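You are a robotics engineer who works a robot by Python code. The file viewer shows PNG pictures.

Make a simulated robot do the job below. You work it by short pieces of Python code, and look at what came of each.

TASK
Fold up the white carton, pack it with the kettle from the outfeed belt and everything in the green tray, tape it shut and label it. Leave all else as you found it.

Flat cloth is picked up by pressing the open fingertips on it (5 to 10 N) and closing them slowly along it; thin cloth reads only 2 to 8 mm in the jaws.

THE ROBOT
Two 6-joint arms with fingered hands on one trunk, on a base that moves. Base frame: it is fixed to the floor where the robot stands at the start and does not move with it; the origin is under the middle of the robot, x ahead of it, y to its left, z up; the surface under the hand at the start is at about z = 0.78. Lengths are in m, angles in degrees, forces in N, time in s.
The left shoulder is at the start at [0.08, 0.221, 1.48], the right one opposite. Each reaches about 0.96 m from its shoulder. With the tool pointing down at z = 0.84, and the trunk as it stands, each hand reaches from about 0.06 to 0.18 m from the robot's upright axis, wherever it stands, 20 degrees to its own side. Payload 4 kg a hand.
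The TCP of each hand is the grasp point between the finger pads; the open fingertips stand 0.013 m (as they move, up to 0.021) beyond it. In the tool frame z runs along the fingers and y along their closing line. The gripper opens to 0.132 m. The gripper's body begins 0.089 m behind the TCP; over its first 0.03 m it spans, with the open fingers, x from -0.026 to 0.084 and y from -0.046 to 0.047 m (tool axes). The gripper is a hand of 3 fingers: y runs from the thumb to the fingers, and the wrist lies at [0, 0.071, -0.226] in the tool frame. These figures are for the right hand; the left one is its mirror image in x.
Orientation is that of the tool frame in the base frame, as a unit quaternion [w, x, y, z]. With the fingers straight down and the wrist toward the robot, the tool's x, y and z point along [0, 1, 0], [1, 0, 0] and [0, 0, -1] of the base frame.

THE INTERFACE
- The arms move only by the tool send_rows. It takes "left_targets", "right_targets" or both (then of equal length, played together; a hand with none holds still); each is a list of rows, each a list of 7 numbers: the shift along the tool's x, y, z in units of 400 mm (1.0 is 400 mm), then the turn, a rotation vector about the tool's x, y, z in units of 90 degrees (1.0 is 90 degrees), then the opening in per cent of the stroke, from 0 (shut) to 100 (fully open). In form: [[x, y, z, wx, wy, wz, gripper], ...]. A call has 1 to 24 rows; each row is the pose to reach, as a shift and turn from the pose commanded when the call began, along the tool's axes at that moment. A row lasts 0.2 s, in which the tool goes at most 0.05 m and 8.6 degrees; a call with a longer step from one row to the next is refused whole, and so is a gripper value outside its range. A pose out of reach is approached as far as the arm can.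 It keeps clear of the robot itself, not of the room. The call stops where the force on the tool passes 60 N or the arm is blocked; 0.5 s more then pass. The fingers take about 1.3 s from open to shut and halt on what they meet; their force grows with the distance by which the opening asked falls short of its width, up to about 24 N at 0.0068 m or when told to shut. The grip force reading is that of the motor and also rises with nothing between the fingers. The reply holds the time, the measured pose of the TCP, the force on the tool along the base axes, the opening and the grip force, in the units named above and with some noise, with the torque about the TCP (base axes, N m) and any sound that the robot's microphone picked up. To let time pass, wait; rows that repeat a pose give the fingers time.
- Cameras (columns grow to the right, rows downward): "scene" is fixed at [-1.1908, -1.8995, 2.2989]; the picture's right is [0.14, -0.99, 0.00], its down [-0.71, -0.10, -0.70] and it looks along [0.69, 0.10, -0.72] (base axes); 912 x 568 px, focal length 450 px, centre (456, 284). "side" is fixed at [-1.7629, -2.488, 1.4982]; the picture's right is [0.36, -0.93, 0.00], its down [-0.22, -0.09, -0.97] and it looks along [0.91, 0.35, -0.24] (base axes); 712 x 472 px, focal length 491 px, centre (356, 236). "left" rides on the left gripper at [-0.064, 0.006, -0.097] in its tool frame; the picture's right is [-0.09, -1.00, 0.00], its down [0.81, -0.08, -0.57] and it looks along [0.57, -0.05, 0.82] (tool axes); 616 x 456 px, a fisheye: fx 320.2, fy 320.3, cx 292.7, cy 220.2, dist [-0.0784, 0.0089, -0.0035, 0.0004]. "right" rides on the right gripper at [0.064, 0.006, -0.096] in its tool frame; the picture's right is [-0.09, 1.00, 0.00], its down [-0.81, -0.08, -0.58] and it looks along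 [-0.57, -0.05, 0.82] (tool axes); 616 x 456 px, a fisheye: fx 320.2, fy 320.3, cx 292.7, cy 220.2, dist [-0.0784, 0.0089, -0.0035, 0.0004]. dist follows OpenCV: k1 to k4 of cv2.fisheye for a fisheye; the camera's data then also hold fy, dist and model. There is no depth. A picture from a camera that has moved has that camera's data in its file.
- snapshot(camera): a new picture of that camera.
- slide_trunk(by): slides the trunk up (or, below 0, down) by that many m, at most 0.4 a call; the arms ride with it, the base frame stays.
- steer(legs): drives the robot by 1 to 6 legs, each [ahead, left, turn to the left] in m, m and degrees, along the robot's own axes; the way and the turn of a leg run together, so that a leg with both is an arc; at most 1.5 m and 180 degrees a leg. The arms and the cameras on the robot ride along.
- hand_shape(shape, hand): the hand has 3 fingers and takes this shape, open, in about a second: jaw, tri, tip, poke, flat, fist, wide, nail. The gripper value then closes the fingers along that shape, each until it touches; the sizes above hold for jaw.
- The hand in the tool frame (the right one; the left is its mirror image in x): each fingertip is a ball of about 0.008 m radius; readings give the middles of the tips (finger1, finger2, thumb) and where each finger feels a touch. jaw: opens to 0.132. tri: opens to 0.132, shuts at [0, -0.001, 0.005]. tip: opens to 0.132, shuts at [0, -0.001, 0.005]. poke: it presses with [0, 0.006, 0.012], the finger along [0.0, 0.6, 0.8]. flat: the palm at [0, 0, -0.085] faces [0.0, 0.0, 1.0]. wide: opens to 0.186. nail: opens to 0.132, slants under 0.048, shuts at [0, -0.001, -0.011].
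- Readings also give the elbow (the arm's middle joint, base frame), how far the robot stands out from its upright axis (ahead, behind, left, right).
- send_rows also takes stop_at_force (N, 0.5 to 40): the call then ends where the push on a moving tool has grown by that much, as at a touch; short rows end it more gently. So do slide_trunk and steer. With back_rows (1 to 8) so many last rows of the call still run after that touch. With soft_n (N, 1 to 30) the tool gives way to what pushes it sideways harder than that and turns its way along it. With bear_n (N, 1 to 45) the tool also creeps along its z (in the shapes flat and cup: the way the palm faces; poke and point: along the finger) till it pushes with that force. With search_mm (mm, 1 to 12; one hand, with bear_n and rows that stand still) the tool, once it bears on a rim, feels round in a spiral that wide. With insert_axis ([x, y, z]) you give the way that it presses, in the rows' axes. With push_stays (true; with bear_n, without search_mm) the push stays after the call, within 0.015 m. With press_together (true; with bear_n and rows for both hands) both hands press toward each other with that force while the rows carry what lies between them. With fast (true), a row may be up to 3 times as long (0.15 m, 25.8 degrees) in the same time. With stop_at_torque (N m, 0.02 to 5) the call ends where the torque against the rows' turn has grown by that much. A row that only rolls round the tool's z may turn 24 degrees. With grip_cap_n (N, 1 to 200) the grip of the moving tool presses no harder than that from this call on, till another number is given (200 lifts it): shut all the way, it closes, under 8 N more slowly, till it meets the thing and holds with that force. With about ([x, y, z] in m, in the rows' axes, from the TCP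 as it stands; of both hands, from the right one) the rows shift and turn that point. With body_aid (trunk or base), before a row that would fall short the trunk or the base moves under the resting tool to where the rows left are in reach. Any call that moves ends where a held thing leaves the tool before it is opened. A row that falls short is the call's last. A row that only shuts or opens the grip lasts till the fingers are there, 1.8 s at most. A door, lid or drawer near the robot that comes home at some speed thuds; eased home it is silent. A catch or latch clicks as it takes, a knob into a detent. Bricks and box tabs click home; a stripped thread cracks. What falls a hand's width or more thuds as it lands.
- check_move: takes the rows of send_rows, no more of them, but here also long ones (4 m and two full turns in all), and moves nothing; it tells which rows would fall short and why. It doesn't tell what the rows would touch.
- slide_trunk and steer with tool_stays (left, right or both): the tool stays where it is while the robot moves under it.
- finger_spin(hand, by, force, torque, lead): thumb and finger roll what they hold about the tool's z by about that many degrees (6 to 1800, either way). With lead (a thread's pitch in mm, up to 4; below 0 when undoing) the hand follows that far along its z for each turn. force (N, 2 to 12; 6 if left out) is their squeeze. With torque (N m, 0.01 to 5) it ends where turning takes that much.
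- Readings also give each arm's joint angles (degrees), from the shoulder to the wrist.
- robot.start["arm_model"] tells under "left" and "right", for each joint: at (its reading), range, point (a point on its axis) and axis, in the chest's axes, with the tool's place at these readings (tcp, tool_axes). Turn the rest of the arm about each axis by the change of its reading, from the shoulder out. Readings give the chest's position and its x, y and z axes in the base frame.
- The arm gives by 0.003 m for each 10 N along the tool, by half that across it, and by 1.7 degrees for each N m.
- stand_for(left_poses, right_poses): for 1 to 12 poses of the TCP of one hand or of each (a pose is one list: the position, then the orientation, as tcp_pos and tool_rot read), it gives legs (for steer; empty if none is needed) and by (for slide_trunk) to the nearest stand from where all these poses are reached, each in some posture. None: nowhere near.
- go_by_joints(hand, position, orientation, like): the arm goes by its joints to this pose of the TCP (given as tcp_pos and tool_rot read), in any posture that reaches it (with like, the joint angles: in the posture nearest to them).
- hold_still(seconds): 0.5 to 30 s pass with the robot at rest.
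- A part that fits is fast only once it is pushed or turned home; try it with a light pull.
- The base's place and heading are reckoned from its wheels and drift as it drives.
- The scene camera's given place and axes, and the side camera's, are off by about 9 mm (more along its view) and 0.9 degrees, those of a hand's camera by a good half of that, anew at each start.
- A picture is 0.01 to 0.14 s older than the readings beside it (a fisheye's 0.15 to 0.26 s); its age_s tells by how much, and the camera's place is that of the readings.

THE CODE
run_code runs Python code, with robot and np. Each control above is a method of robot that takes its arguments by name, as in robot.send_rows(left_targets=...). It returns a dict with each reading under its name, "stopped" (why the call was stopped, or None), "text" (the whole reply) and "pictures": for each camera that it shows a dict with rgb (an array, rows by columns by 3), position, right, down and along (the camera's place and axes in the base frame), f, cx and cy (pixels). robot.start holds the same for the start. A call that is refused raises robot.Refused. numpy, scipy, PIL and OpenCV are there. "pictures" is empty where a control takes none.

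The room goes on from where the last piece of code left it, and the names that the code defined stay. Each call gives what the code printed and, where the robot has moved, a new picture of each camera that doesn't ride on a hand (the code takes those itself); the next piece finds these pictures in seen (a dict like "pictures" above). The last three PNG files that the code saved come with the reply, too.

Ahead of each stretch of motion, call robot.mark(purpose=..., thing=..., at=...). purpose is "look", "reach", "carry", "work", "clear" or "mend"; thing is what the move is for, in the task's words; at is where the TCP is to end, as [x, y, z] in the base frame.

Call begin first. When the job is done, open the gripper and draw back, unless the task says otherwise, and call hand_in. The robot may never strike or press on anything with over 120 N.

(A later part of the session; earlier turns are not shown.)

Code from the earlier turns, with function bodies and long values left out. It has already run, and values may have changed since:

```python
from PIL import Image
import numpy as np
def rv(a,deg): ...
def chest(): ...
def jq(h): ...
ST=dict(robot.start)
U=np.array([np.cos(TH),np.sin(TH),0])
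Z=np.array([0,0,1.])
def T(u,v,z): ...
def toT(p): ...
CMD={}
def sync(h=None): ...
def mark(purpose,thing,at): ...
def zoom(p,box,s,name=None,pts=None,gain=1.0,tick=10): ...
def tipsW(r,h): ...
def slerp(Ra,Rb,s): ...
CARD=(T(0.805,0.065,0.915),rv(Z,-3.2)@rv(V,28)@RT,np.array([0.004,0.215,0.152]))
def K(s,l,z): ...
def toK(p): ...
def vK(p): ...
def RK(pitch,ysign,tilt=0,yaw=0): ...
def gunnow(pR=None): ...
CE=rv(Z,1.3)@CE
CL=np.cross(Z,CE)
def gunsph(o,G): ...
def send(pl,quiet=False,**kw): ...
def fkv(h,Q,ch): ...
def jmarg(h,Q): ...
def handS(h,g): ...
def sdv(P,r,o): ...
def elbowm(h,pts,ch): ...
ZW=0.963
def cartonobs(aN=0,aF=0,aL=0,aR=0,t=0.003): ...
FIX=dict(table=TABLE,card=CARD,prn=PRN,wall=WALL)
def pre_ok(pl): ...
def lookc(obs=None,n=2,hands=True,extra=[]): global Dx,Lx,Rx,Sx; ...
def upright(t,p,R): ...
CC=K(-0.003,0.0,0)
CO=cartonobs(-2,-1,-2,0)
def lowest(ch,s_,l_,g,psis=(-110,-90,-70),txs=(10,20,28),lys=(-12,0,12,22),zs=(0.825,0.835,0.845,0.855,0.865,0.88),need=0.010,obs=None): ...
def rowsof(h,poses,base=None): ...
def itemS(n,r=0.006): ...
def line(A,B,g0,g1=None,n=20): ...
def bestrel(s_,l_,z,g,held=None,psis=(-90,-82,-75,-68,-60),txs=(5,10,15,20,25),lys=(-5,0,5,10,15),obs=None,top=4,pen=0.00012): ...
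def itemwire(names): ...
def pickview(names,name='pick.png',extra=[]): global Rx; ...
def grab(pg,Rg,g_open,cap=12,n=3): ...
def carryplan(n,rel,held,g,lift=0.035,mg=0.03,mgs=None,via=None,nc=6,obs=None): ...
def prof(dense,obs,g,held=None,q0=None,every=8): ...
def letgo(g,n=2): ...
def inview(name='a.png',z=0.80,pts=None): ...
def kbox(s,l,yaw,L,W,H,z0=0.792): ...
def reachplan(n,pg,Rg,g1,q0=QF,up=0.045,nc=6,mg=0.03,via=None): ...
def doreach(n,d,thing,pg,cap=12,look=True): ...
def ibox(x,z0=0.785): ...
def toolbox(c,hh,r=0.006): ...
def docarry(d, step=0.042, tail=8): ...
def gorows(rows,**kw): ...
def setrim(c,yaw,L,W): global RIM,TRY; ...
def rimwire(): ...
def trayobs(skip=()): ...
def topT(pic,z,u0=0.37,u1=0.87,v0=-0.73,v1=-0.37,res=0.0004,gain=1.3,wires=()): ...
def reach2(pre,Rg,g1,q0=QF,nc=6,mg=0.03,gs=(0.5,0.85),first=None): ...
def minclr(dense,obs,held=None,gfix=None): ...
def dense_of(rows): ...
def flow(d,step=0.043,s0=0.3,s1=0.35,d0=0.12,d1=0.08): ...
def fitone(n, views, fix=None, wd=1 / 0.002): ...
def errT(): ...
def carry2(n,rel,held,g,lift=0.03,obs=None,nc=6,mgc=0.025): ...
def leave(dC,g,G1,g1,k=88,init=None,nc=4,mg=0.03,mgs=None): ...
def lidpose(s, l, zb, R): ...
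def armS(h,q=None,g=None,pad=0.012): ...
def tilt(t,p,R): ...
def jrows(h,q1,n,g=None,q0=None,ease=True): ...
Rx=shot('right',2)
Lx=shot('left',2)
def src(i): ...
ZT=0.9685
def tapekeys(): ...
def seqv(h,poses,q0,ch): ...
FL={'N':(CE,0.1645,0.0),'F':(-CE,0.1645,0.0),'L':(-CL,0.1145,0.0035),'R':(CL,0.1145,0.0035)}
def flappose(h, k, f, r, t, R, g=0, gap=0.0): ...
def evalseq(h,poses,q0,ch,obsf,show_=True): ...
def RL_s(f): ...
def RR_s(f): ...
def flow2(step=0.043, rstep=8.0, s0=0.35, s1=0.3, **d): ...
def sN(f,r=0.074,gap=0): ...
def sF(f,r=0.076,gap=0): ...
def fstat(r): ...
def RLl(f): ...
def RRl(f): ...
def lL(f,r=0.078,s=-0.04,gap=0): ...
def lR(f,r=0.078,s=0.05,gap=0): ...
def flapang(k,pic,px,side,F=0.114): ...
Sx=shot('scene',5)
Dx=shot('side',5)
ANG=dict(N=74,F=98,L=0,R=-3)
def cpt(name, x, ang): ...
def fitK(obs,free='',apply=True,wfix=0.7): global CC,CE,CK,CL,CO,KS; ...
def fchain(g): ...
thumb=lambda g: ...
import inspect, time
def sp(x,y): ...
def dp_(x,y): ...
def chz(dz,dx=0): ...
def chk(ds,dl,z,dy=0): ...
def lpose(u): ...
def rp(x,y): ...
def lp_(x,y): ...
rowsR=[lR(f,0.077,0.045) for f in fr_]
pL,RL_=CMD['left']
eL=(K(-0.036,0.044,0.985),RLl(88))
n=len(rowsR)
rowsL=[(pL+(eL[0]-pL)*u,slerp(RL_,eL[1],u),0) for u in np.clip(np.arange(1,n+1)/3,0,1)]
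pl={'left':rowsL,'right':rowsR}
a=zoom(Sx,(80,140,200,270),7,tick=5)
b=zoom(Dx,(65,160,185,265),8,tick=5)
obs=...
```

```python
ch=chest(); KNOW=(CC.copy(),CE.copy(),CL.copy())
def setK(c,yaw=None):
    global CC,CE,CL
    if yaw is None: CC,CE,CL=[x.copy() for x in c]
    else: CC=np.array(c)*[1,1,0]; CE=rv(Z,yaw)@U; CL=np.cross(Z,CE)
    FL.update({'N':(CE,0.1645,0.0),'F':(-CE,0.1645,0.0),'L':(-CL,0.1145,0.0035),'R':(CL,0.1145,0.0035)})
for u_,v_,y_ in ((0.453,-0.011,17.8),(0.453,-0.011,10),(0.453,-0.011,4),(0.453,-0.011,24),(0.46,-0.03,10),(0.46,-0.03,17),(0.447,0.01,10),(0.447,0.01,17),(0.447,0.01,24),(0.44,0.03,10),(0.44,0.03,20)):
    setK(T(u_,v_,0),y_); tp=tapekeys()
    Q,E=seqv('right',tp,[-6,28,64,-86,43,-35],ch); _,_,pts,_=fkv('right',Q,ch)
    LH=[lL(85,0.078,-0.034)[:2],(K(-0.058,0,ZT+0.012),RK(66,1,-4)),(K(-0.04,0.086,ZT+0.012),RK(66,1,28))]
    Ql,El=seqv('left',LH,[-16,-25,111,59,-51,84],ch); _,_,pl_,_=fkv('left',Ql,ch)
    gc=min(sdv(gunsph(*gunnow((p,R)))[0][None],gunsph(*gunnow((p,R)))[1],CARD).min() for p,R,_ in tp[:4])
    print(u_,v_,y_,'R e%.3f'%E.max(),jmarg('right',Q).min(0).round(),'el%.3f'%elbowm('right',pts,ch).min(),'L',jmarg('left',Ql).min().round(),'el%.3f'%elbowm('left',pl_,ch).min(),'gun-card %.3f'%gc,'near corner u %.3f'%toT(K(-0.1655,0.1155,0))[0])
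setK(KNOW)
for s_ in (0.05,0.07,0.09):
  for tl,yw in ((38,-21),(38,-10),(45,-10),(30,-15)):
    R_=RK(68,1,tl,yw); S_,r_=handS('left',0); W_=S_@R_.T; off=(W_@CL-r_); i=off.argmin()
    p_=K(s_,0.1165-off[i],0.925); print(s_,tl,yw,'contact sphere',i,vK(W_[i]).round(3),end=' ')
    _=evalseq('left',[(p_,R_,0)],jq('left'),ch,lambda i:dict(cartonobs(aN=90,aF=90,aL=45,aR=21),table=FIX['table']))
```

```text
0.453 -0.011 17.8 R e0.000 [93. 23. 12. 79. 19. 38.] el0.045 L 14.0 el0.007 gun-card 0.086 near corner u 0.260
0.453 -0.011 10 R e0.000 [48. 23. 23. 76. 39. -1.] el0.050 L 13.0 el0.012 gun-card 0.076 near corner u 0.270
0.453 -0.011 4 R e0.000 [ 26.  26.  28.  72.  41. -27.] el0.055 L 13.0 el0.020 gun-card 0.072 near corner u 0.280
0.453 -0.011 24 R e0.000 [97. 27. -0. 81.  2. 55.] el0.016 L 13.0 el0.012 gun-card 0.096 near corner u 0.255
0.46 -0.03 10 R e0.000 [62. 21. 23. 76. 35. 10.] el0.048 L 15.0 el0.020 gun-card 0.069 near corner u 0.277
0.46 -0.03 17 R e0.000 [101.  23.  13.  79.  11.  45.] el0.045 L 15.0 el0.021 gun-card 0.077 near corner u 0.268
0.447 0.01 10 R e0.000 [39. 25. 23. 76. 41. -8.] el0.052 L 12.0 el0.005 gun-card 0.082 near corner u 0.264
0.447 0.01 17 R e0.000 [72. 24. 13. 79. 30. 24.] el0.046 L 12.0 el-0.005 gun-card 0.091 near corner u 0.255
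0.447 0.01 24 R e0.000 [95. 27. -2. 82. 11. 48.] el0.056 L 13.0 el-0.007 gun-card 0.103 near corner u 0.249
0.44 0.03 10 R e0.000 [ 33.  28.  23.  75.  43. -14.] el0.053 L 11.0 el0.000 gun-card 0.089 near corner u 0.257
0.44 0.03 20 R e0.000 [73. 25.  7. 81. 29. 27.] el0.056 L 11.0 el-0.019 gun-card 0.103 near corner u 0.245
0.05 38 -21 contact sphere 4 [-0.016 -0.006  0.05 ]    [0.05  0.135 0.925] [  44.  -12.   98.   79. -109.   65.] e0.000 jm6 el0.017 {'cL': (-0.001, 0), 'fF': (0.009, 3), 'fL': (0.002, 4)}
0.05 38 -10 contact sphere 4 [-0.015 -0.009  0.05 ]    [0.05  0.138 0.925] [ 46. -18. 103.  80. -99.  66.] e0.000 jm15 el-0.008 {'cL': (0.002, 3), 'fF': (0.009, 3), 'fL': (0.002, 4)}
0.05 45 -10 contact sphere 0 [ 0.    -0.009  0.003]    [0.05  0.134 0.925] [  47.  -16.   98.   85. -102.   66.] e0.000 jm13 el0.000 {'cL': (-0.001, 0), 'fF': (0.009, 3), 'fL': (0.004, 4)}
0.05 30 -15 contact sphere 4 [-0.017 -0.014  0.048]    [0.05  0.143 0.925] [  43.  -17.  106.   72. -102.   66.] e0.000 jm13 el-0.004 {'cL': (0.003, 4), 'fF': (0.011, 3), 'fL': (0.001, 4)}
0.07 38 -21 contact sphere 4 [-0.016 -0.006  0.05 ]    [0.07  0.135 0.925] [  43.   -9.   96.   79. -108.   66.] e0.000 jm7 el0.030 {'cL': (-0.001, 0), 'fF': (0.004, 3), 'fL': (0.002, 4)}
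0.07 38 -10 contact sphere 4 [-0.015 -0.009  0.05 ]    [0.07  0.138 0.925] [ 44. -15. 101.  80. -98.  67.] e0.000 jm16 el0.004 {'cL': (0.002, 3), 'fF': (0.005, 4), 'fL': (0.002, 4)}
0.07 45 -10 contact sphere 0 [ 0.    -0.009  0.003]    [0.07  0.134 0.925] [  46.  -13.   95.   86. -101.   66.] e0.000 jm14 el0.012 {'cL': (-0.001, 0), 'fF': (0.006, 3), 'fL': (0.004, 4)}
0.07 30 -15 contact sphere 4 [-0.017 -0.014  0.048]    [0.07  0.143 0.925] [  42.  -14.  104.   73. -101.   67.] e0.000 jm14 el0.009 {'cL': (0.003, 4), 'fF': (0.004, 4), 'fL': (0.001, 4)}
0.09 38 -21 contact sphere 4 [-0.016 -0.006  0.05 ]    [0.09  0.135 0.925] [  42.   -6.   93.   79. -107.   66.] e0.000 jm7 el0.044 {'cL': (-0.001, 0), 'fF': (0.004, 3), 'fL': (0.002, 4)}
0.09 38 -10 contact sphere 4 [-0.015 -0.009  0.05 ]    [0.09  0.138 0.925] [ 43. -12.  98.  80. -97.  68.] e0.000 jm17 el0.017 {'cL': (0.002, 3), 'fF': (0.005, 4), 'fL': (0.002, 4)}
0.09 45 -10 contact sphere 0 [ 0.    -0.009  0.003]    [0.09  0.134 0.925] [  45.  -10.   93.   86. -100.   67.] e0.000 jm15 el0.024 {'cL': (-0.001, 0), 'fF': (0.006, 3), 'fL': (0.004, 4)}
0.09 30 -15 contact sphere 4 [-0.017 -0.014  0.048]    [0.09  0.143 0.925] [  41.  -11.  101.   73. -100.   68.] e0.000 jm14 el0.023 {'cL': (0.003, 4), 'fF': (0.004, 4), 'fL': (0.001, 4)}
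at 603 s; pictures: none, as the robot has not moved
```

```python
def flappose2(h,k,f,r,t,R,gap=0.0,g=0):
    # the tool's tips at radius r, pushed out along the flap's normal till the sphere model touches
    n0,dd,dz=FL[k]; Hh=K(0,0,ZW+dz)-n0*dd+(CL if k in 'NF' else CE)*t
    fr=np.radians(f); d=Z*np.cos(fr)+n0*np.sin(fr); m=-n0*np.cos(fr)+Z*np.sin(fr)
    S_,r_=handS(h,g); W_=S_@R.T; ok=(r+W_@d)<0.118; v=(W_@m-r_)[ok]
    return (Hh+d*r+m*(0.0015+gap-v.min()),R,g)
pR0,RR0=CMD['right']; pL0,RL0=CMD['left']
def RRw(f,yw=-21): return RK(68,-1,np.interp(f,(0,23,45,62,83,90),(42,42,37,31,23,23)),yw)
print('now',toK(pR0).round(4),'model',toK(flappose2('right','R',20.9,0.027,0.0056,RR0)[0]).round(4))
eR=flappose2('right','R',19,0.082,0.04,RRw(19,-16),gap=0.0)
RLw=RK(68,1,45,-10)
kL=[(-0.038,0.002,0.997,0.03),(-0.032,0.021,1.016,0.1),(-0.022,0.045,1.034,0.22),(-0.008,0.072,1.043,0.37),(0.009,0.099,1.039,0.53),(0.028,0.122,1.022,0.69),(0.046,0.139,0.997,0.83),(0.061,0.147,0.970,0.94),(0.071,0.145,0.949,1),(0.075,0.139,0.940,1),(0.075,0.134,0.938,1)]
rowsL=[(K(s,l,z),slerp(RL0,RLw,f),0) for s,l,z,f in kL]; n=len(rowsL)
us=np.clip(np.arange(1,n+1)/8,0,1); us=us*us*(3-2*us)
rowsR=[]
for u in us:
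    R_=slerp(RR0,eR[1],u); x=flappose2('right','R',20.9-3*min(1,u*3),0.027+0.055*u,0.0056+0.0344*u,R_,gap=0.003*np.sin(np.pi*u)); rowsR.append(x)
QR_,SR_,rR_=evalseq('right',rowsR,jq('right'),ch,lambda i:cartonobs(aN=90,aF=90,aL=45,aR=18))
QL_,SL_,rL_=evalseq('left',rowsL,jq('left'),ch,lambda i:dict(cartonobs(aN=90,aF=90,aL=45,aR=20),R=(SR_[i],rR_)))
fr_=(25,35,45,55,65,75,83,88)
rowsR2=[flappose2('right','R',f,0.082,0.04,RRw(f,-16)) for f in fr_]
_=evalseq('right',rowsR2,QR_[-1],ch,lambda i:dict(cartonobs(aN=90,aF=90,aL=45,aR=fr_[i]),L=(SL_[-1],rL_)))
```

```text
now [ 0.0056 -0.1232  0.9985] model [ 0.0056 -0.1255  0.9996]
   [ 0.007 -0.125  1.002] [ -11.   -4.  110. -118.   77.  -87.] e0.000 jm32 el0.056 {'fR': (-0.005, 4)}
   [ 0.011 -0.124  1.007] [ -10.   -4.  110. -116.   78.  -88.] e0.000 jm33 el0.060 {'fR': (-0.002, 4)}
   [ 0.016 -0.122  1.016] [  -9.   -2.  109. -112.   78.  -88.] e0.000 jm34 el0.067 {'fR': (0.001, 4)}
   [ 0.023 -0.117  1.025] [  -9.   -1.  107. -109.   79.  -89.] e0.000 jm35 el0.074 {'fR': (0.002, 0)}
   [ 0.029 -0.114  1.034] [  -8.   -0.  106. -105.   79.  -89.] e0.000 jm35 el0.082 {'fR': (0.001, 0)}
   [ 0.035 -0.11   1.042] [  -8.    1.  104. -102.   79.  -89.] e0.000 jm35 el0.088 {'fR': (0.0, 0)}
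   [ 0.039 -0.107  1.048] [  -8.    1.  103. -100.   79.  -90.] e0.000 jm35 el0.093 {'fR': (-0.001, 0)}
   [ 0.04  -0.106  1.05 ] [ -8.   2. 103. -99.  79. -90.] e0.000 jm35 el0.094 {'fR': (-0.001, 0)}
   [ 0.04  -0.106  1.05 ] [ -8.   2. 103. -99.  79. -90.] e0.000 jm35 el0.094 {'fR': (-0.001, 0)}
   [ 0.04  -0.106  1.05 ] [ -8.   2. 103. -99.  79. -90.] e0.000 jm35 el0.094 {'fR': (-0.001, 0)}
   [ 0.04  -0.106  1.05 ] [ -8.   2. 103. -99.  79. -90.] e0.000 jm35 el0.094 {'fR': (-0.001, 0)}
   [-0.038  0.002  0.997] [  1. -27. 130.  58. -74.  90.] e0.000 jm13 el0.042 {'fN': (0.012, 7), 'fL': (-0.005, 18)}
   [-0.032  0.021  1.016] [  8. -28. 132.  61. -80.  89.] e0.000 jm10 el0.025 {'fL': (-0.013, 10)}
   [-0.022  0.045  1.034] [ 17. -27. 134.  67. -87.  88.] e0.000 jm9 el0.003 {'fL': (-0.01, 1)}
   [-0.008  0.072  1.043] [ 28. -26. 133.  73. -94.  86.] e0.000 jm10 el-0.016 {'fL': (0.006, 0)}
   [0.009 0.099 1.039] [ 37. -24. 129.  78. -99.  84.] e0.000 jm14 el-0.025 {}
   [0.028 0.122 1.022] [  43.  -21.  122.   82. -103.   81.] e0.000 jm12 el-0.022 {}
   [0.046 0.139 0.997] [  47.  -18.  113.   84. -104.   77.] e0.000 jm10 el-0.007 {}
   [0.061 0.147 0.97 ] [  49.  -15.  105.   86. -104.   73.] e0.000 jm10 el0.006 {'cL': (0.014, 0), 'fF': (0.016, 0), 'fL': (0.013, 0)}
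   [0.071 0.145 0.949] [  48.  -13.   99.   86. -103.   70.] e0.000 jm12 el0.013 {'cL': (0.01, 0), 'fF': (0.014, 0), 'fL': (0.015, 1)}
   [0.075 0.139 0.94 ] [  47.  -13.   98.   86. -101.   69.] e0.000 jm13 el0.014 {'cL': (0.004, 0), 'fF': (0.011, 1), 'fL': (0.01, 3)}
   [0.075 0.134 0.938] [  46.  -13.   97.   86. -101.   69.] e0.000 jm14 el0.013 {'cL': (-0.001, 0), 'fF': (0.007, 2), 'fL': (0.005, 3)}
   [ 0.04  -0.095  1.048] [ -10.    1.  104. -100.   78.  -90.] e0.000 jm36 el0.091 {'fR': (-0.001, 14)}
   [ 0.04  -0.082  1.044] [ -12.    1.  105. -103.   76.  -89.] e0.000 jm38 el0.087 {'fR': (-0.001, 14)}
   [ 0.04  -0.07   1.038] [ -15.    0.  106. -106.   75.  -88.] e0.000 jm37 el0.084 {'fR': (-0.001, 14)}
   [ 0.04  -0.059  1.03 ] [ -17.   -0.  106. -110.   73.  -87.] e0.000 jm36 el0.082 {'fR': (-0.001, 14)}
   [ 0.04  -0.049  1.02 ] [ -20.   -0.  106. -115.   72.  -85.] e0.000 jm36 el0.081 {'fR': (-0.001, 14)}
   [ 0.04  -0.041  1.008] [ -23.   -0.  106. -120.   71.  -84.] e0.000 jm36 el0.081 {'fR': (-0.002, 14)}
   [ 0.04  -0.036  0.997] [ -25.    0.  106. -123.   70.  -83.] e0.000 jm37 el0.081 {'fR': (-0.001, 14)}
   [ 0.04  -0.033  0.991] [ -25.   -0.  105. -123.   69.  -84.] e0.000 jm38 el0.080 {'fF': (0.013, 7), 'fR': (-0.002, 14)}
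at 603 s; pictures: none, as the robot has not moved
```

```python
RLw=RK(68,1,45,-16)
kL=[(-0.037,0.001,0.997,0.03),(-0.027,0.019,1.016,0.1),(-0.009,0.042,1.033,0.22),(0.014,0.068,1.041,0.37),(0.036,0.095,1.037,0.53),(0.054,0.120,1.020,0.69),(0.066,0.138,0.996,0.83),(0.073,0.146,0.970,0.94),(0.075,0.144,0.949,1),(0.075,0.138,0.940,1),(0.075,0.133,0.938,1)]
rowsL=[(K(s,l,z),slerp(RL0,RLw,f),0) for s,l,z,f in kL]
QL_,SL_,rL_=evalseq('left',rowsL,jq('left'),ch,lambda i:dict(cartonobs(aN=90,aF=90,aL=45,aR=20),R=(SR_[i],rR_)))
pl={'left':rowsL,'right':rowsR}
if pre_ok(pl):
    mark('mend','white carton: back it on its left wall',rowsL[-1][0])
    r=send(pl,quiet=True); fstat(r); print(r.get('heard'),r.get('right_touch'),r.get('left_touch'))
    time.sleep(0.3); lookc(cartonobs(aN=90,aF=90,aL=45,aR=18))
```

```text
[-0.037  0.001  0.997] [  1. -27. 129.  58. -74.  90.] e0.000 jm13 el0.042 {'fN': (0.012, 7), 'fL': (-0.005, 18)}
   [-0.027  0.019  1.016] [  8. -26. 132.  62. -81.  89.] e0.000 jm11 el0.026 {'fL': (-0.012, 17)}
   [-0.009  0.042  1.033] [ 17. -24. 132.  67. -88.  88.] e0.000 jm11 el0.008 {'fL': (-0.01, 8)}
   [0.014 0.068 1.041] [ 27. -21. 129.  73. -96.  87.] e0.000 jm13 el-0.000 {'fL': (0.002, 0)}
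   [0.036 0.095 1.037] [  35.  -18.  124.   79. -101.   85.] e0.000 jm13 el0.000 {'fL': (0.019, 0)}
   [0.054 0.12  1.02 ] [  41.  -14.  117.   83. -105.   82.] e0.000 jm9 el0.007 {}
   [0.066 0.138 0.996] [  45.  -12.  109.   85. -108.   78.] e0.000 jm7 el0.017 {}
   [0.073 0.146 0.97 ] [  47.  -10.  101.   86. -108.   74.] e0.000 jm6 el0.026 {'cL': (0.013, 0), 'fF': (0.015, 0), 'fL': (0.012, 0)}
   [0.075 0.144 0.949] [  47.   -9.   96.   86. -108.   70.] e0.000 jm7 el0.029 {'cL': (0.009, 0), 'fF': (0.013, 0), 'fL': (0.014, 1)}
   [0.075 0.138 0.94 ] [  46.  -10.   95.   86. -107.   69.] e0.000 jm8 el0.029 {'cL': (0.003, 0), 'fF': (0.011, 1), 'fL': (0.01, 3)}
   [0.075 0.133 0.938] [  45.  -10.   94.   86. -106.   68.] e0.000 jm9 el0.028 {'cL': (-0.002, 0), 'fF': (0.007, 2), 'fL': (0.005, 3)}
CHECK: left hand would fall short: row 3, 4, 5, 6, 7, 8, 9, 10, 11 (row 3: the arm would meet the robot's body; short by 0.007 m and 1.0 degrees; another posture of the arm reaches the last pose; with body_aid the robot looks for a place from which the rows are in reach)
at 605 s; pictures: scene, side
```

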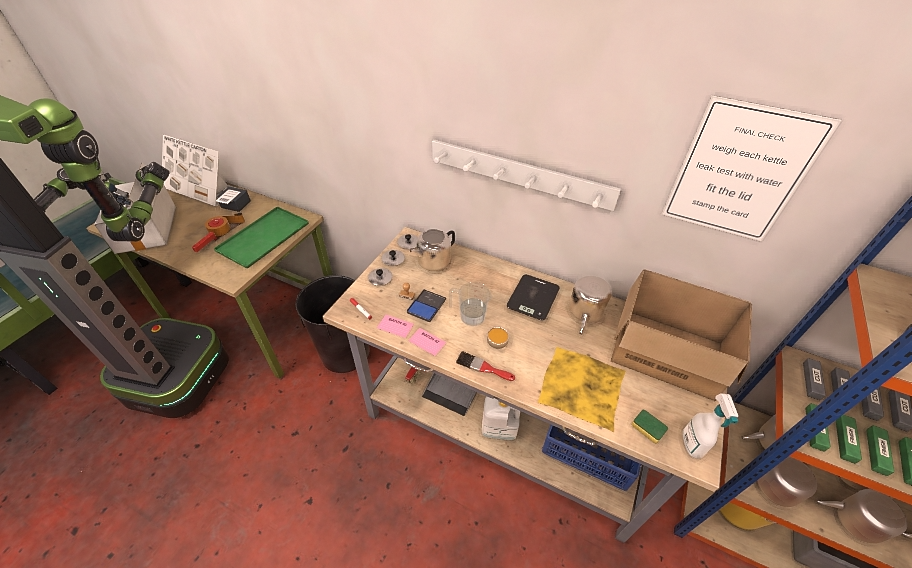

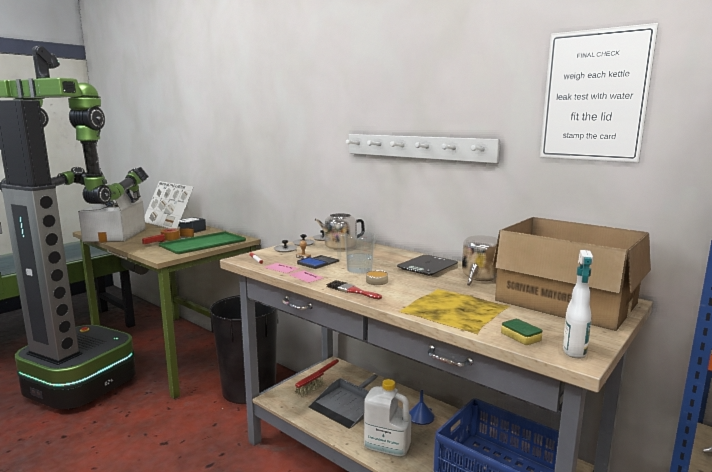

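```python
def RLk(pit,tl,yw): return RK(pit,1,tl,yw)
kL=[(-0.036,0.001,0.997,72,20,-21),(-0.024,0.019,1.016,77,21,-20),(-0.004,0.042,1.033,81,23,-19),(0.020,0.068,1.041,83,26,-17),(0.042,0.095,1.037,83,30,-15),(0.060,0.120,1.020,82,34,-13),(0.071,0.138,0.996,80,38,-12),(0.076,0.146,0.970,78,42,-11),(0.077,0.144,0.949,76,45,-11),(0.076,0.138,0.940,76,45,-11),(0.076,0.133,0.938,76,45,-11)]
rowsL=[(K(s,l,z),RLk(a,b,c),0) for s,l,z,a,b,c in kL]
QL_,SL_,rL_=evalseq('left',rowsL,jq('left'),ch,lambda i:dict(cartonobs(aN=90,aF=90,aL=45,aR=20),R=(SR_[i],rR_)))
pl={'left':rowsL,'right':rowsR}
if pre_ok(pl):
    mark('mend','white carton: back it on its left wall',rowsL[-1][0])
    r=send(pl,quiet=True); fstat(r); print(r.get('heard'),r.get('right_touch'),r.get('left_touch'))
    time.sleep(0.3); lookc(cartonobs(aN=90,aF=90,aL=45,aR=18))
```

```text
[-0.036  0.001  0.997] [  2. -24. 129.  57. -79.  94.] e0.000 jm14 el0.041 {'fN': (0.013, 7), 'fL': (-0.004, 18)}
   [-0.024  0.019  1.016] [  8. -20. 130.  60. -90.  99.] e0.000 jm13 el0.032 {'fL': (-0.013, 17)}
   [-0.004  0.042  1.033] [ 16. -15. 128.  65. -99. 103.] e0.000 jm14 el0.028 {'fL': (-0.009, 15)}
   [0.02  0.068 1.041] [  23.  -11.  125.   70. -105.  104.] e0.000 jm10 el0.031 {'fL': (0.001, 0)}
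   [0.042 0.095 1.037] [  31.   -9.  121.   75. -108.  101.] e0.000 jm7 el0.034 {'fL': (0.018, 0)}
   [0.06 0.12 1.02] [  37.   -8.  114.   79. -109.   96.] e0.000 jm6 el0.036 {}
   [0.071 0.138 0.996] [  42.   -7.  108.   81. -109.   89.] e0.000 jm5 el0.037 {}
   [0.076 0.146 0.97 ] [  45.   -8.  101.   83. -109.   82.] e0.000 jm6 el0.038 {'cL': (0.013, 0), 'fF': (0.015, 0), 'fL': (0.012, 0)}
   [0.077 0.144 0.949] [  46.   -8.   96.   85. -108.   77.] e0.000 jm7 el0.037 {'cL': (0.009, 0), 'fF': (0.013, 0), 'fL': (0.014, 1)}
   [0.076 0.138 0.94 ] [  45.   -8.   94.   85. -107.   75.] e0.000 jm8 el0.036 {'cL': (0.003, 0), 'fF': (0.01, 1), 'fL': (0.01, 3)}
   [0.076 0.133 0.938] [  44.   -8.   94.   85. -106.   75.] e0.000 jm9 el0.035 {'cL': (-0.002, 0), 'fF': (0.006, 2), 'fL': (0.004, 3)}
t 610.7 stopped: stopped in row 11 (left hand): the force on the tool passed its limit at 64 N (the readings are from after the stop); the commanded pose is now the measured one
  left T [0.3948 0.2192 0.9723] F(T) [-1.8 -0.6  5.1] tq [-0.09  0.02  0.01] w 0.0001 gf 5.9 q [  48.   -8.   99.   88. -110.   80.] err [0. 0. 0.] 0.0
  right T [ 0.5239 -0.0003  1.0458] F(T) [-0.8 -0.9  0.1] tq [ 0.01 -0.02  0.  ] w 0.0001 gf 16.0 q [  -9.    1.  104. -100.   79.  -90.] err [0. 0. 0.] 0.0
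   | left joints allow a turn about the tool's z of: [10.0, -90.0]
   | right joints allow a turn about the tool's z of: [90.0, -60.0]
   | stops so far: 1, the hardest at 64 N
   | stopped in row 11 (left hand): the force on the tool passed its limit at 64 N (the readings are from after the stop); the commanded pose is now the measured one
    left K [0.0781 0.15   0.9723] F(K) [-1.8  0.7  5.1] 
    right K [ 0.0411 -0.1019  1.0458] F(K) [-1.2 -0.2  0.1] 
None None None
at 616 s; hardest force stop 64 N; pictures: scene, side, a.png, hands.png
```

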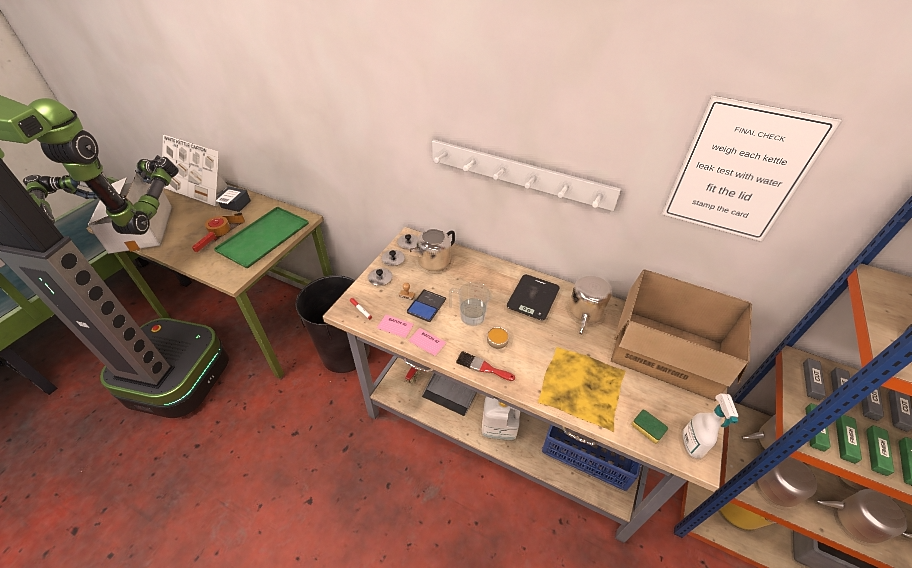

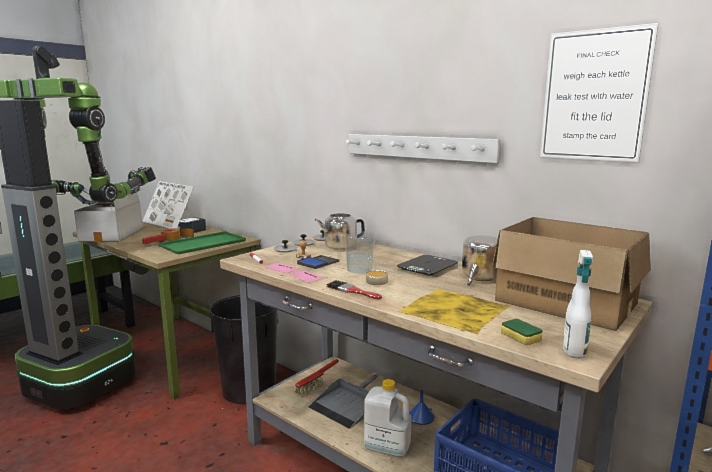

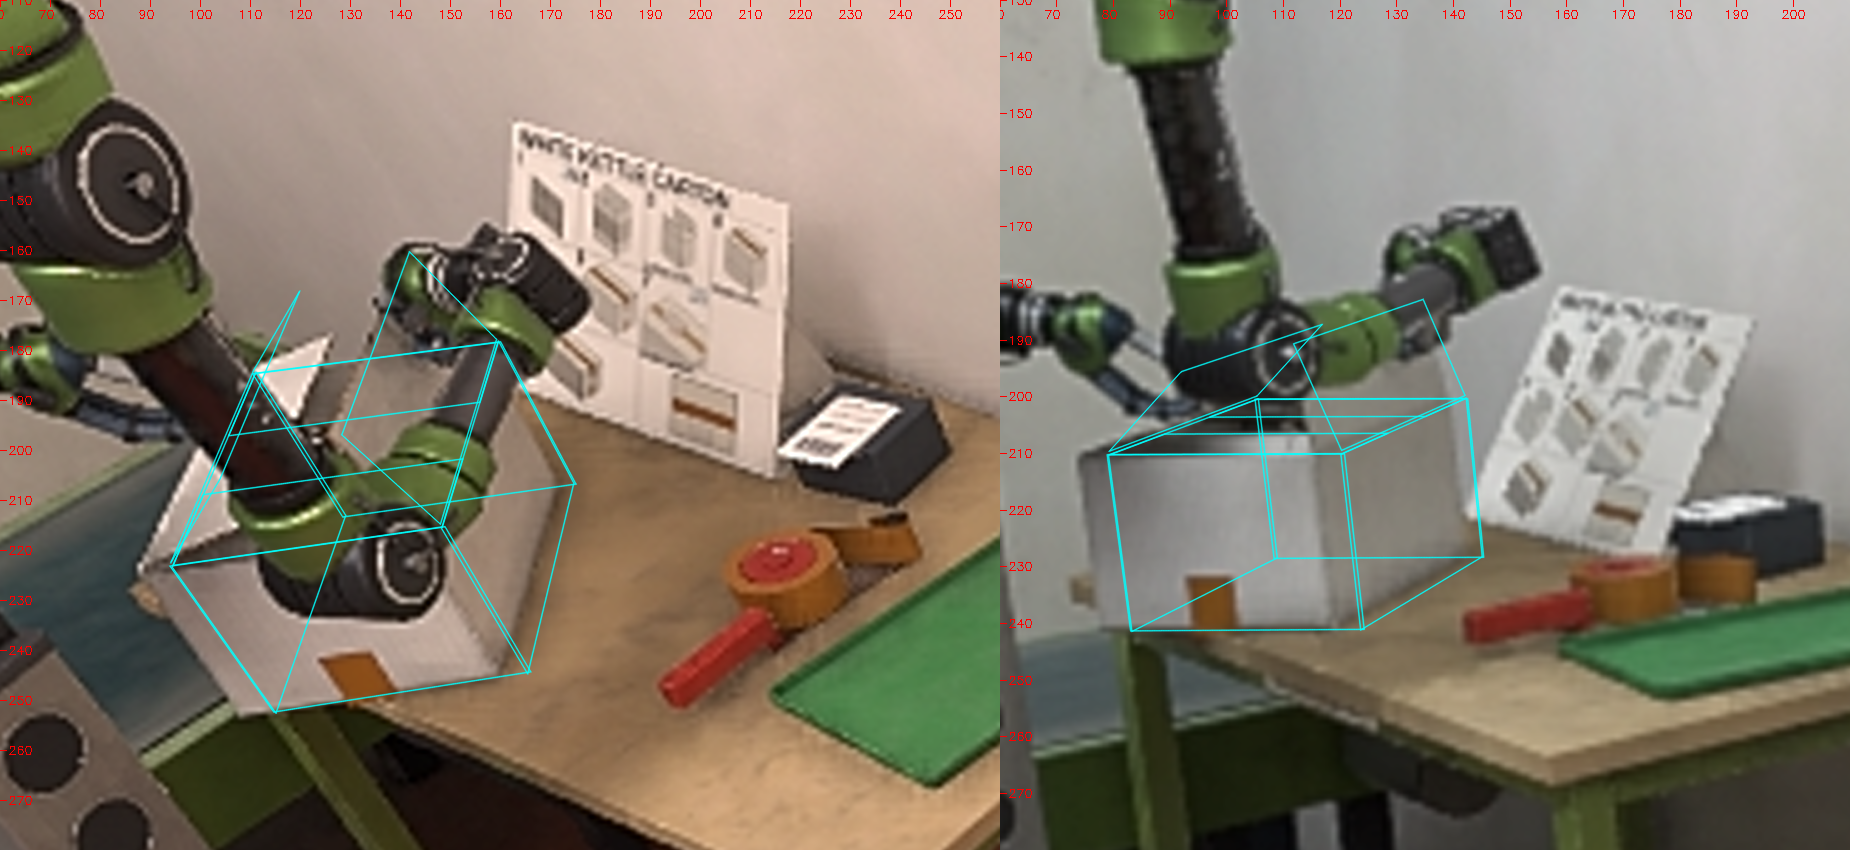

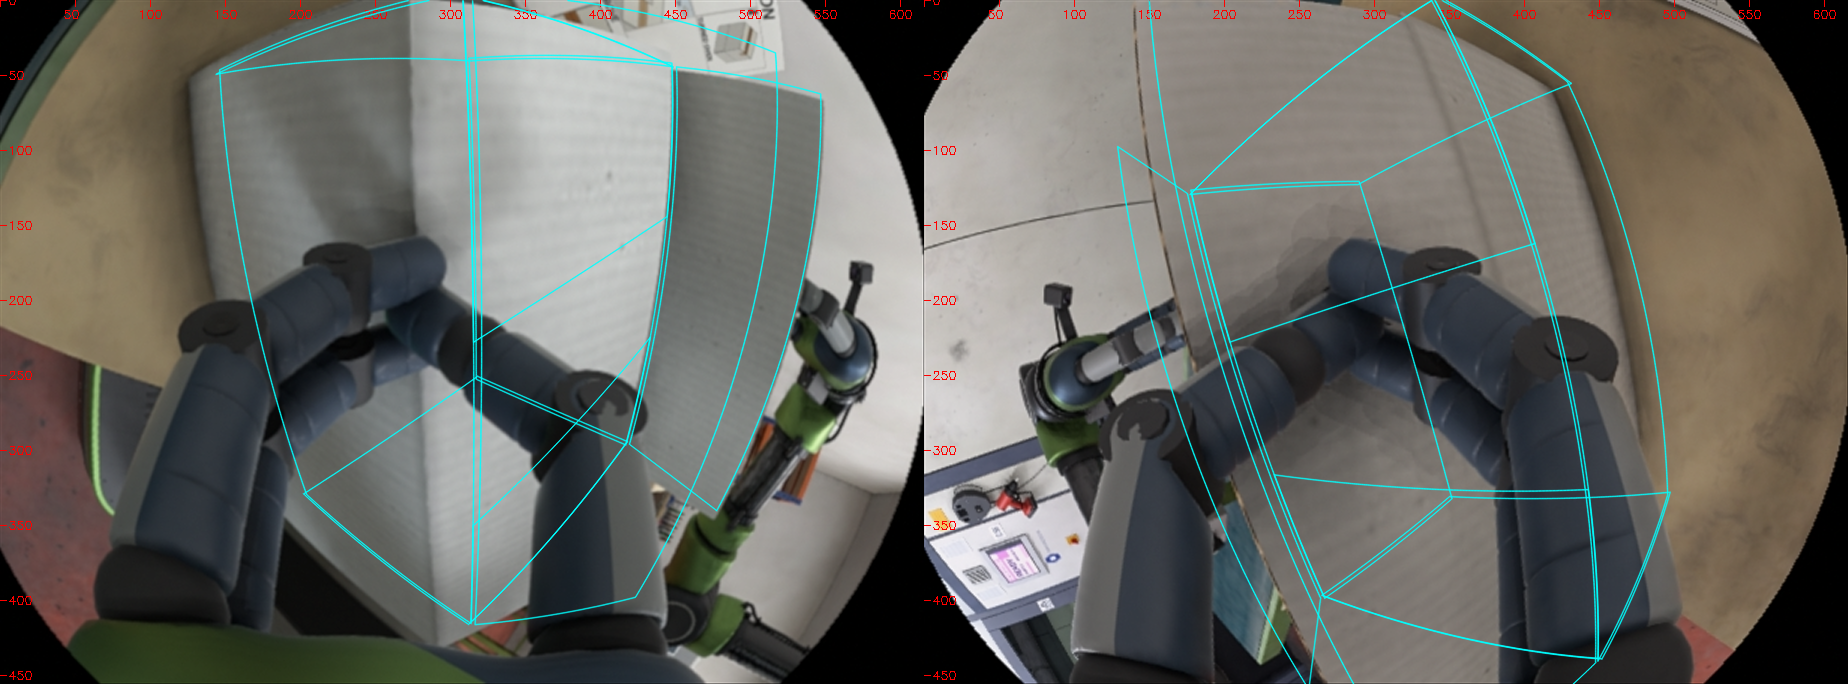

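```python
a=zoom(Sx,(80,140,200,270),7,tick=5); b=zoom(Dx,(65,160,185,265),8,tick=5)
Image.fromarray(np.hstack([a[:840],b[:840]])).save('b.png')
Image.fromarray(np.hstack([zoom(Lx,(0,0,616,456),1.5,tick=50),zoom(Rx,(0,0,616,456),1.5,tick=50)])).save('hands.png')
print(ST['text'])
```

```text
t: 610.7
left_tcp_pos: [0.4381, 0.1095, 0.9723]
left_tool_rot: [0.162, -0.147, 0.899, -0.379]
left_force: [-1.9, -0.1, 5.1]
left_torque: [-0.08, 0.04, 0.01]
left_grip_width: 0.0001
left_grip_force: 5.9
left_shape: wide
left_fingertips: [[-0.0123, 0.0009, 0.0037], [0.0119, -0.0005, 0.0022], [0.0006, -0.0044, 0.0029]]
left_joint angles: [47.6, -8.0, 0.0, 98.8, 88.0, -109.7, 79.6]
left_elbow: [0.0884, 0.0645, 1.1012]
right_tcp_pos: [0.506, -0.1359, 1.0458]
right_tool_rot: [-0.355, 0.922, -0.003, 0.154]
right_force: [-1.0, -0.7, 0.1]
right_torque: [0.01, -0.02, 0.0]
right_grip_width: 0.0001
right_grip_force: 16.0
right_shape: wide
right_fingertips: [[0.0118, 0.0032, 0.0055], [-0.0122, 0.0029, 0.0046], [0.0, -0.0019, 0.002]]
right_joint angles: [-8.7, 1.1, 0.0, 104.1, -99.9, 79.3, -89.6]
right_elbow: [0.111, -0.3598, 1.1049]
left joints allow a turn about the tool's z of: [10.0, -90.0]
right joints allow a turn about the tool's z of: [90.0, -60.0]
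trunk travel left (down, up): [-0.734, 0.106]
robot x, y, heading: [0.0046, -0.1401, -4.3]
stands out: [0.563, 0.29, 0.517, 0.302]
chest position: [0.0028, -0.1393, 1.4802]
chest axes: [[0.997, -0.0775, -0.0008], [0.0775, 0.997, -0.0001], [0.0008, 0.0001, 1.0]]
stops so far: 1, the hardest at 64 N
stopped in row 11 (left hand): the force on the tool passed its limit at 64 N (the readings are from after the stop); the commanded pose is now the measured one
at 616 s; pictures: b.png, hands.png
```

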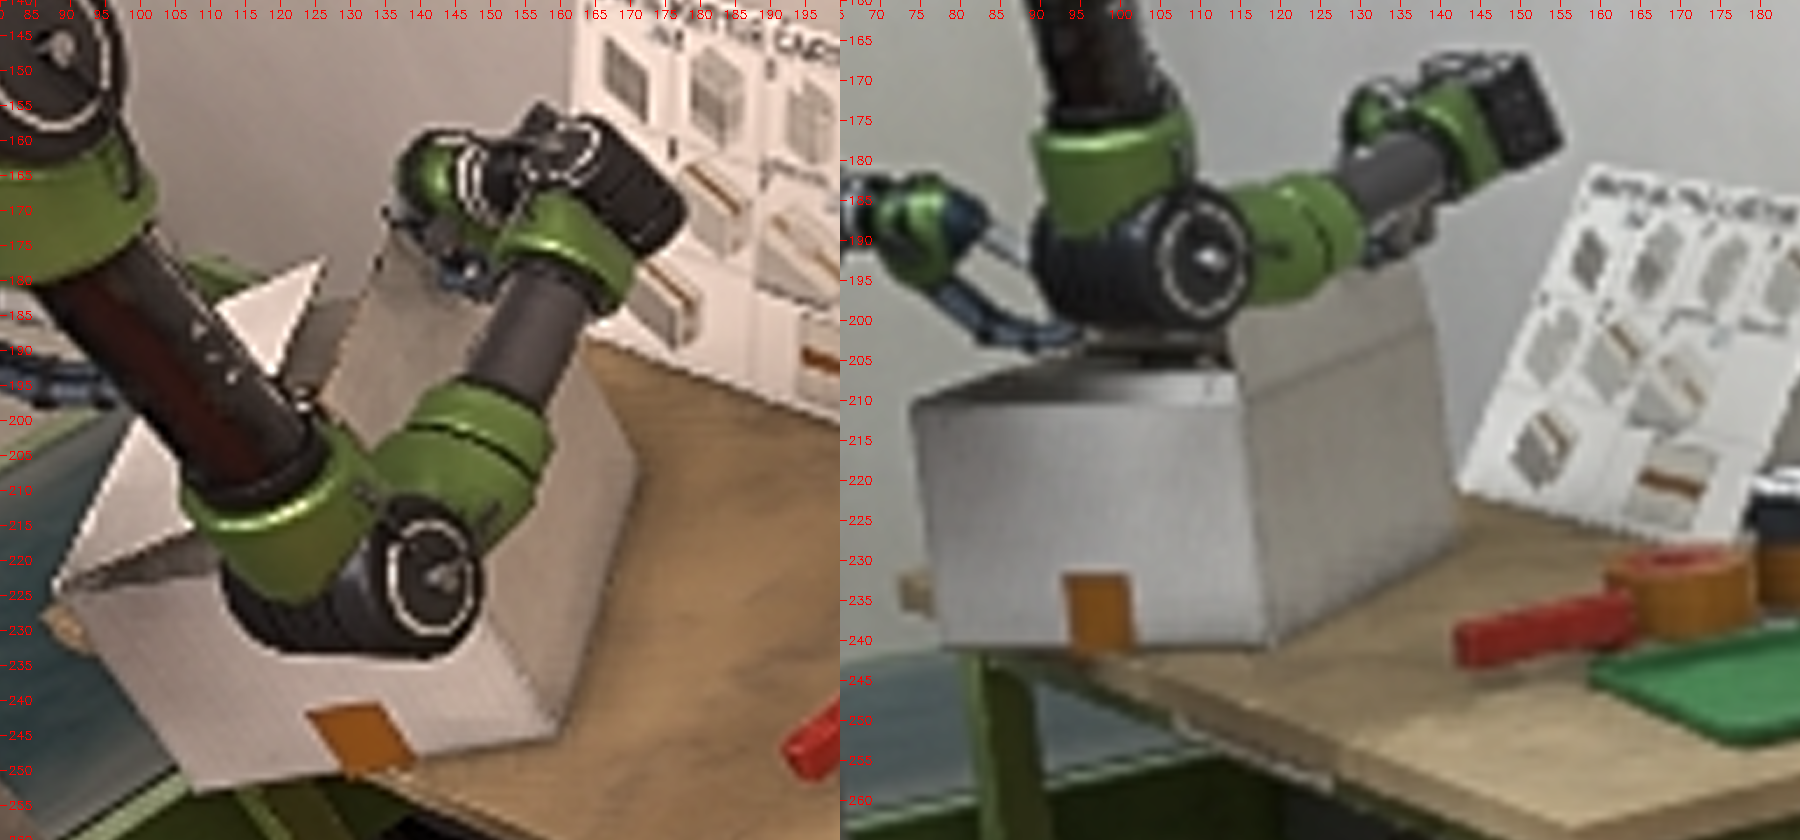

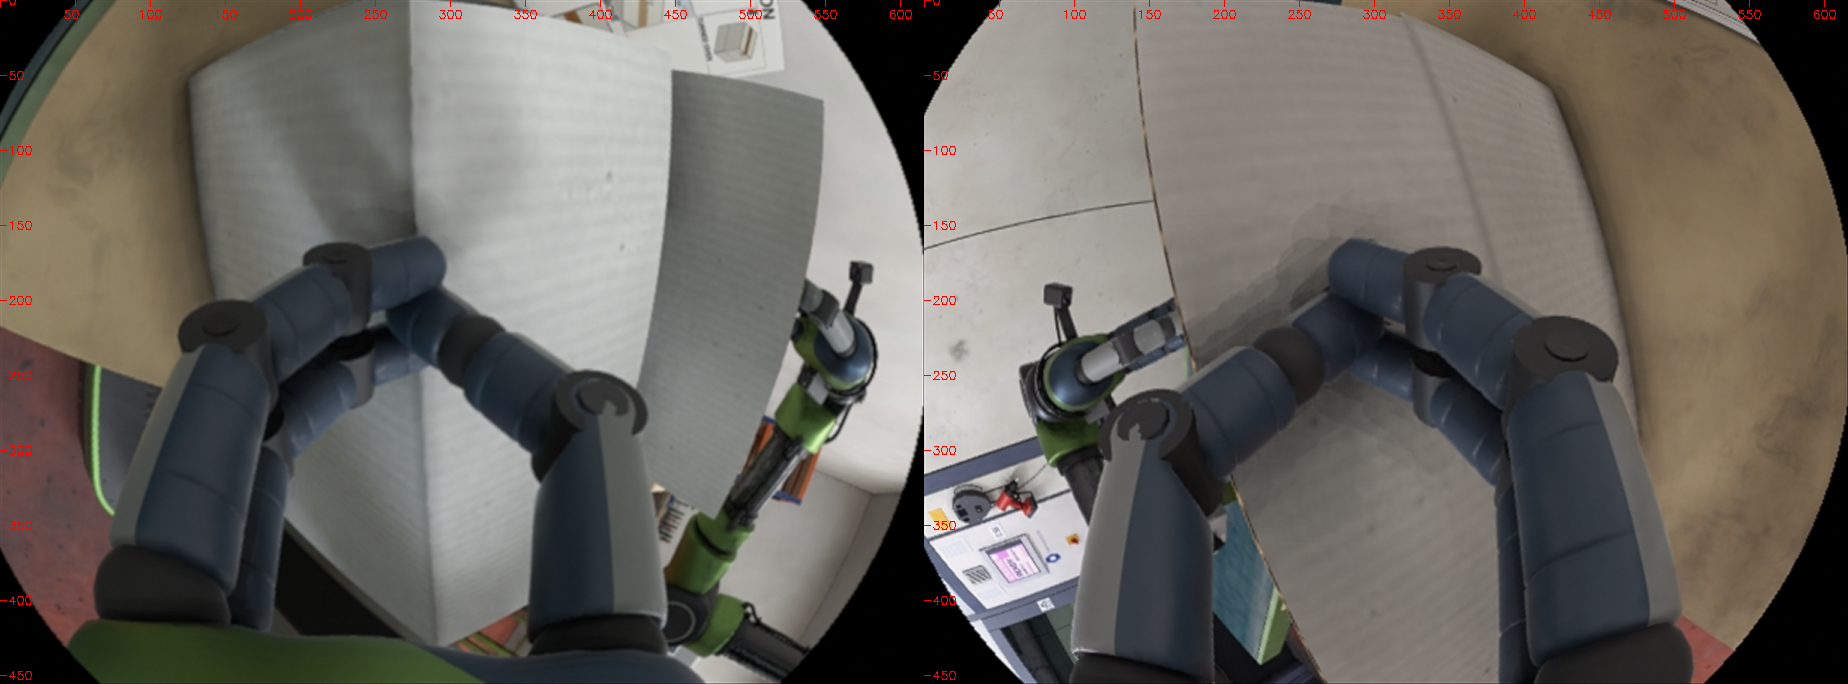

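```python
obs=[(Sx,'bNR',*sp(557,737)),(Sx,'bNL',*sp(200,793)),(Sx,'bFR',*sp(641,465)),(Sx,'hNL',*sp(56,586)),(Sx,'tLF',*sp(327,257)),
(Dx,'bNL',*dp_(941,645)),(Dx,'bNR',*dp_(1270,648)),(Dx,'hNL',*dp_(911,406)),(Dx,'hNR',*dp_(1240,404)),(Dx,'bFR',*dp_(1457,538)),(Dx,'hFR',*dp_(1434,327)),
(Lx,'bFL',*lp_(190,76)),(Lx,'hNL',*lp_(437,647)),(Lx,'tLF',*lp_(671,55)),(Lx,'tRF',*lp_(824,100)),(Lx,'tRN',*lp_(716,515)),(Rx,'bFR',*rp(1549,87)),(Rx,'hFR',*rp(1402,12))]
ANG.update(L=65,R=5); fitK(obs,'LR'); fitK(obs,'LR')
sync('left'); sync('right'); fstat(ST); print([toK(x).round(4) for x in tipsW(ST,'left')],[toK(x).round(4) for x in tipsW(ST,'right')])
print('corners T',[toT(K(s,l,0.78)).round(3) for s in (-0.1655,0.1655) for l in (0.1155,-0.1155)])
lookc(CO)
```

```text
shift [-0.0003  0.0227 -1.4741] {'N': 90.0, 'F': 90.0, 'L': 73.3, 'R': 5.8} rms 0.98 [array([-0.,  0.]), array([-0.2,  0.1])]
[('tLF', [-0.2, -3.7])]
CC [0.4136 0.0708 0.    ] yaw 37.4
shift [ 0.  0. -0.] {'N': 90.0, 'F': 90.0, 'L': 73.3, 'R': 5.8} rms 0.98 [array([-0.,  0.]), array([-0.2,  0.1])]
[('tLF', [-0.2, -3.7])]
CC [0.4136 0.0708 0.    ] yaw 37.4
    left K [0.0751 0.1293 0.9723] F(K) [-1.8  0.6  5.1] 
    right K [ 0.0446 -0.1234  1.0458] F(K) [-1.2 -0.3  0.1] 
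[array([0.0878, 0.1274, 0.9714]), array([0.0637, 0.1272, 0.9691]), array([0.0744, 0.1242, 0.9735])] [array([ 0.0567, -0.1286,  1.0432]), array([ 0.0362, -0.1176,  1.0372]), array([ 0.046 , -0.1211,  1.0456])]
corners T [array([0.212, 0.062, 0.78 ]), array([ 0.352, -0.121,  0.78 ]), array([0.475, 0.263, 0.78 ]), array([0.615, 0.079, 0.78 ])]
at 623 s; pictures: a.png, hands.png
```

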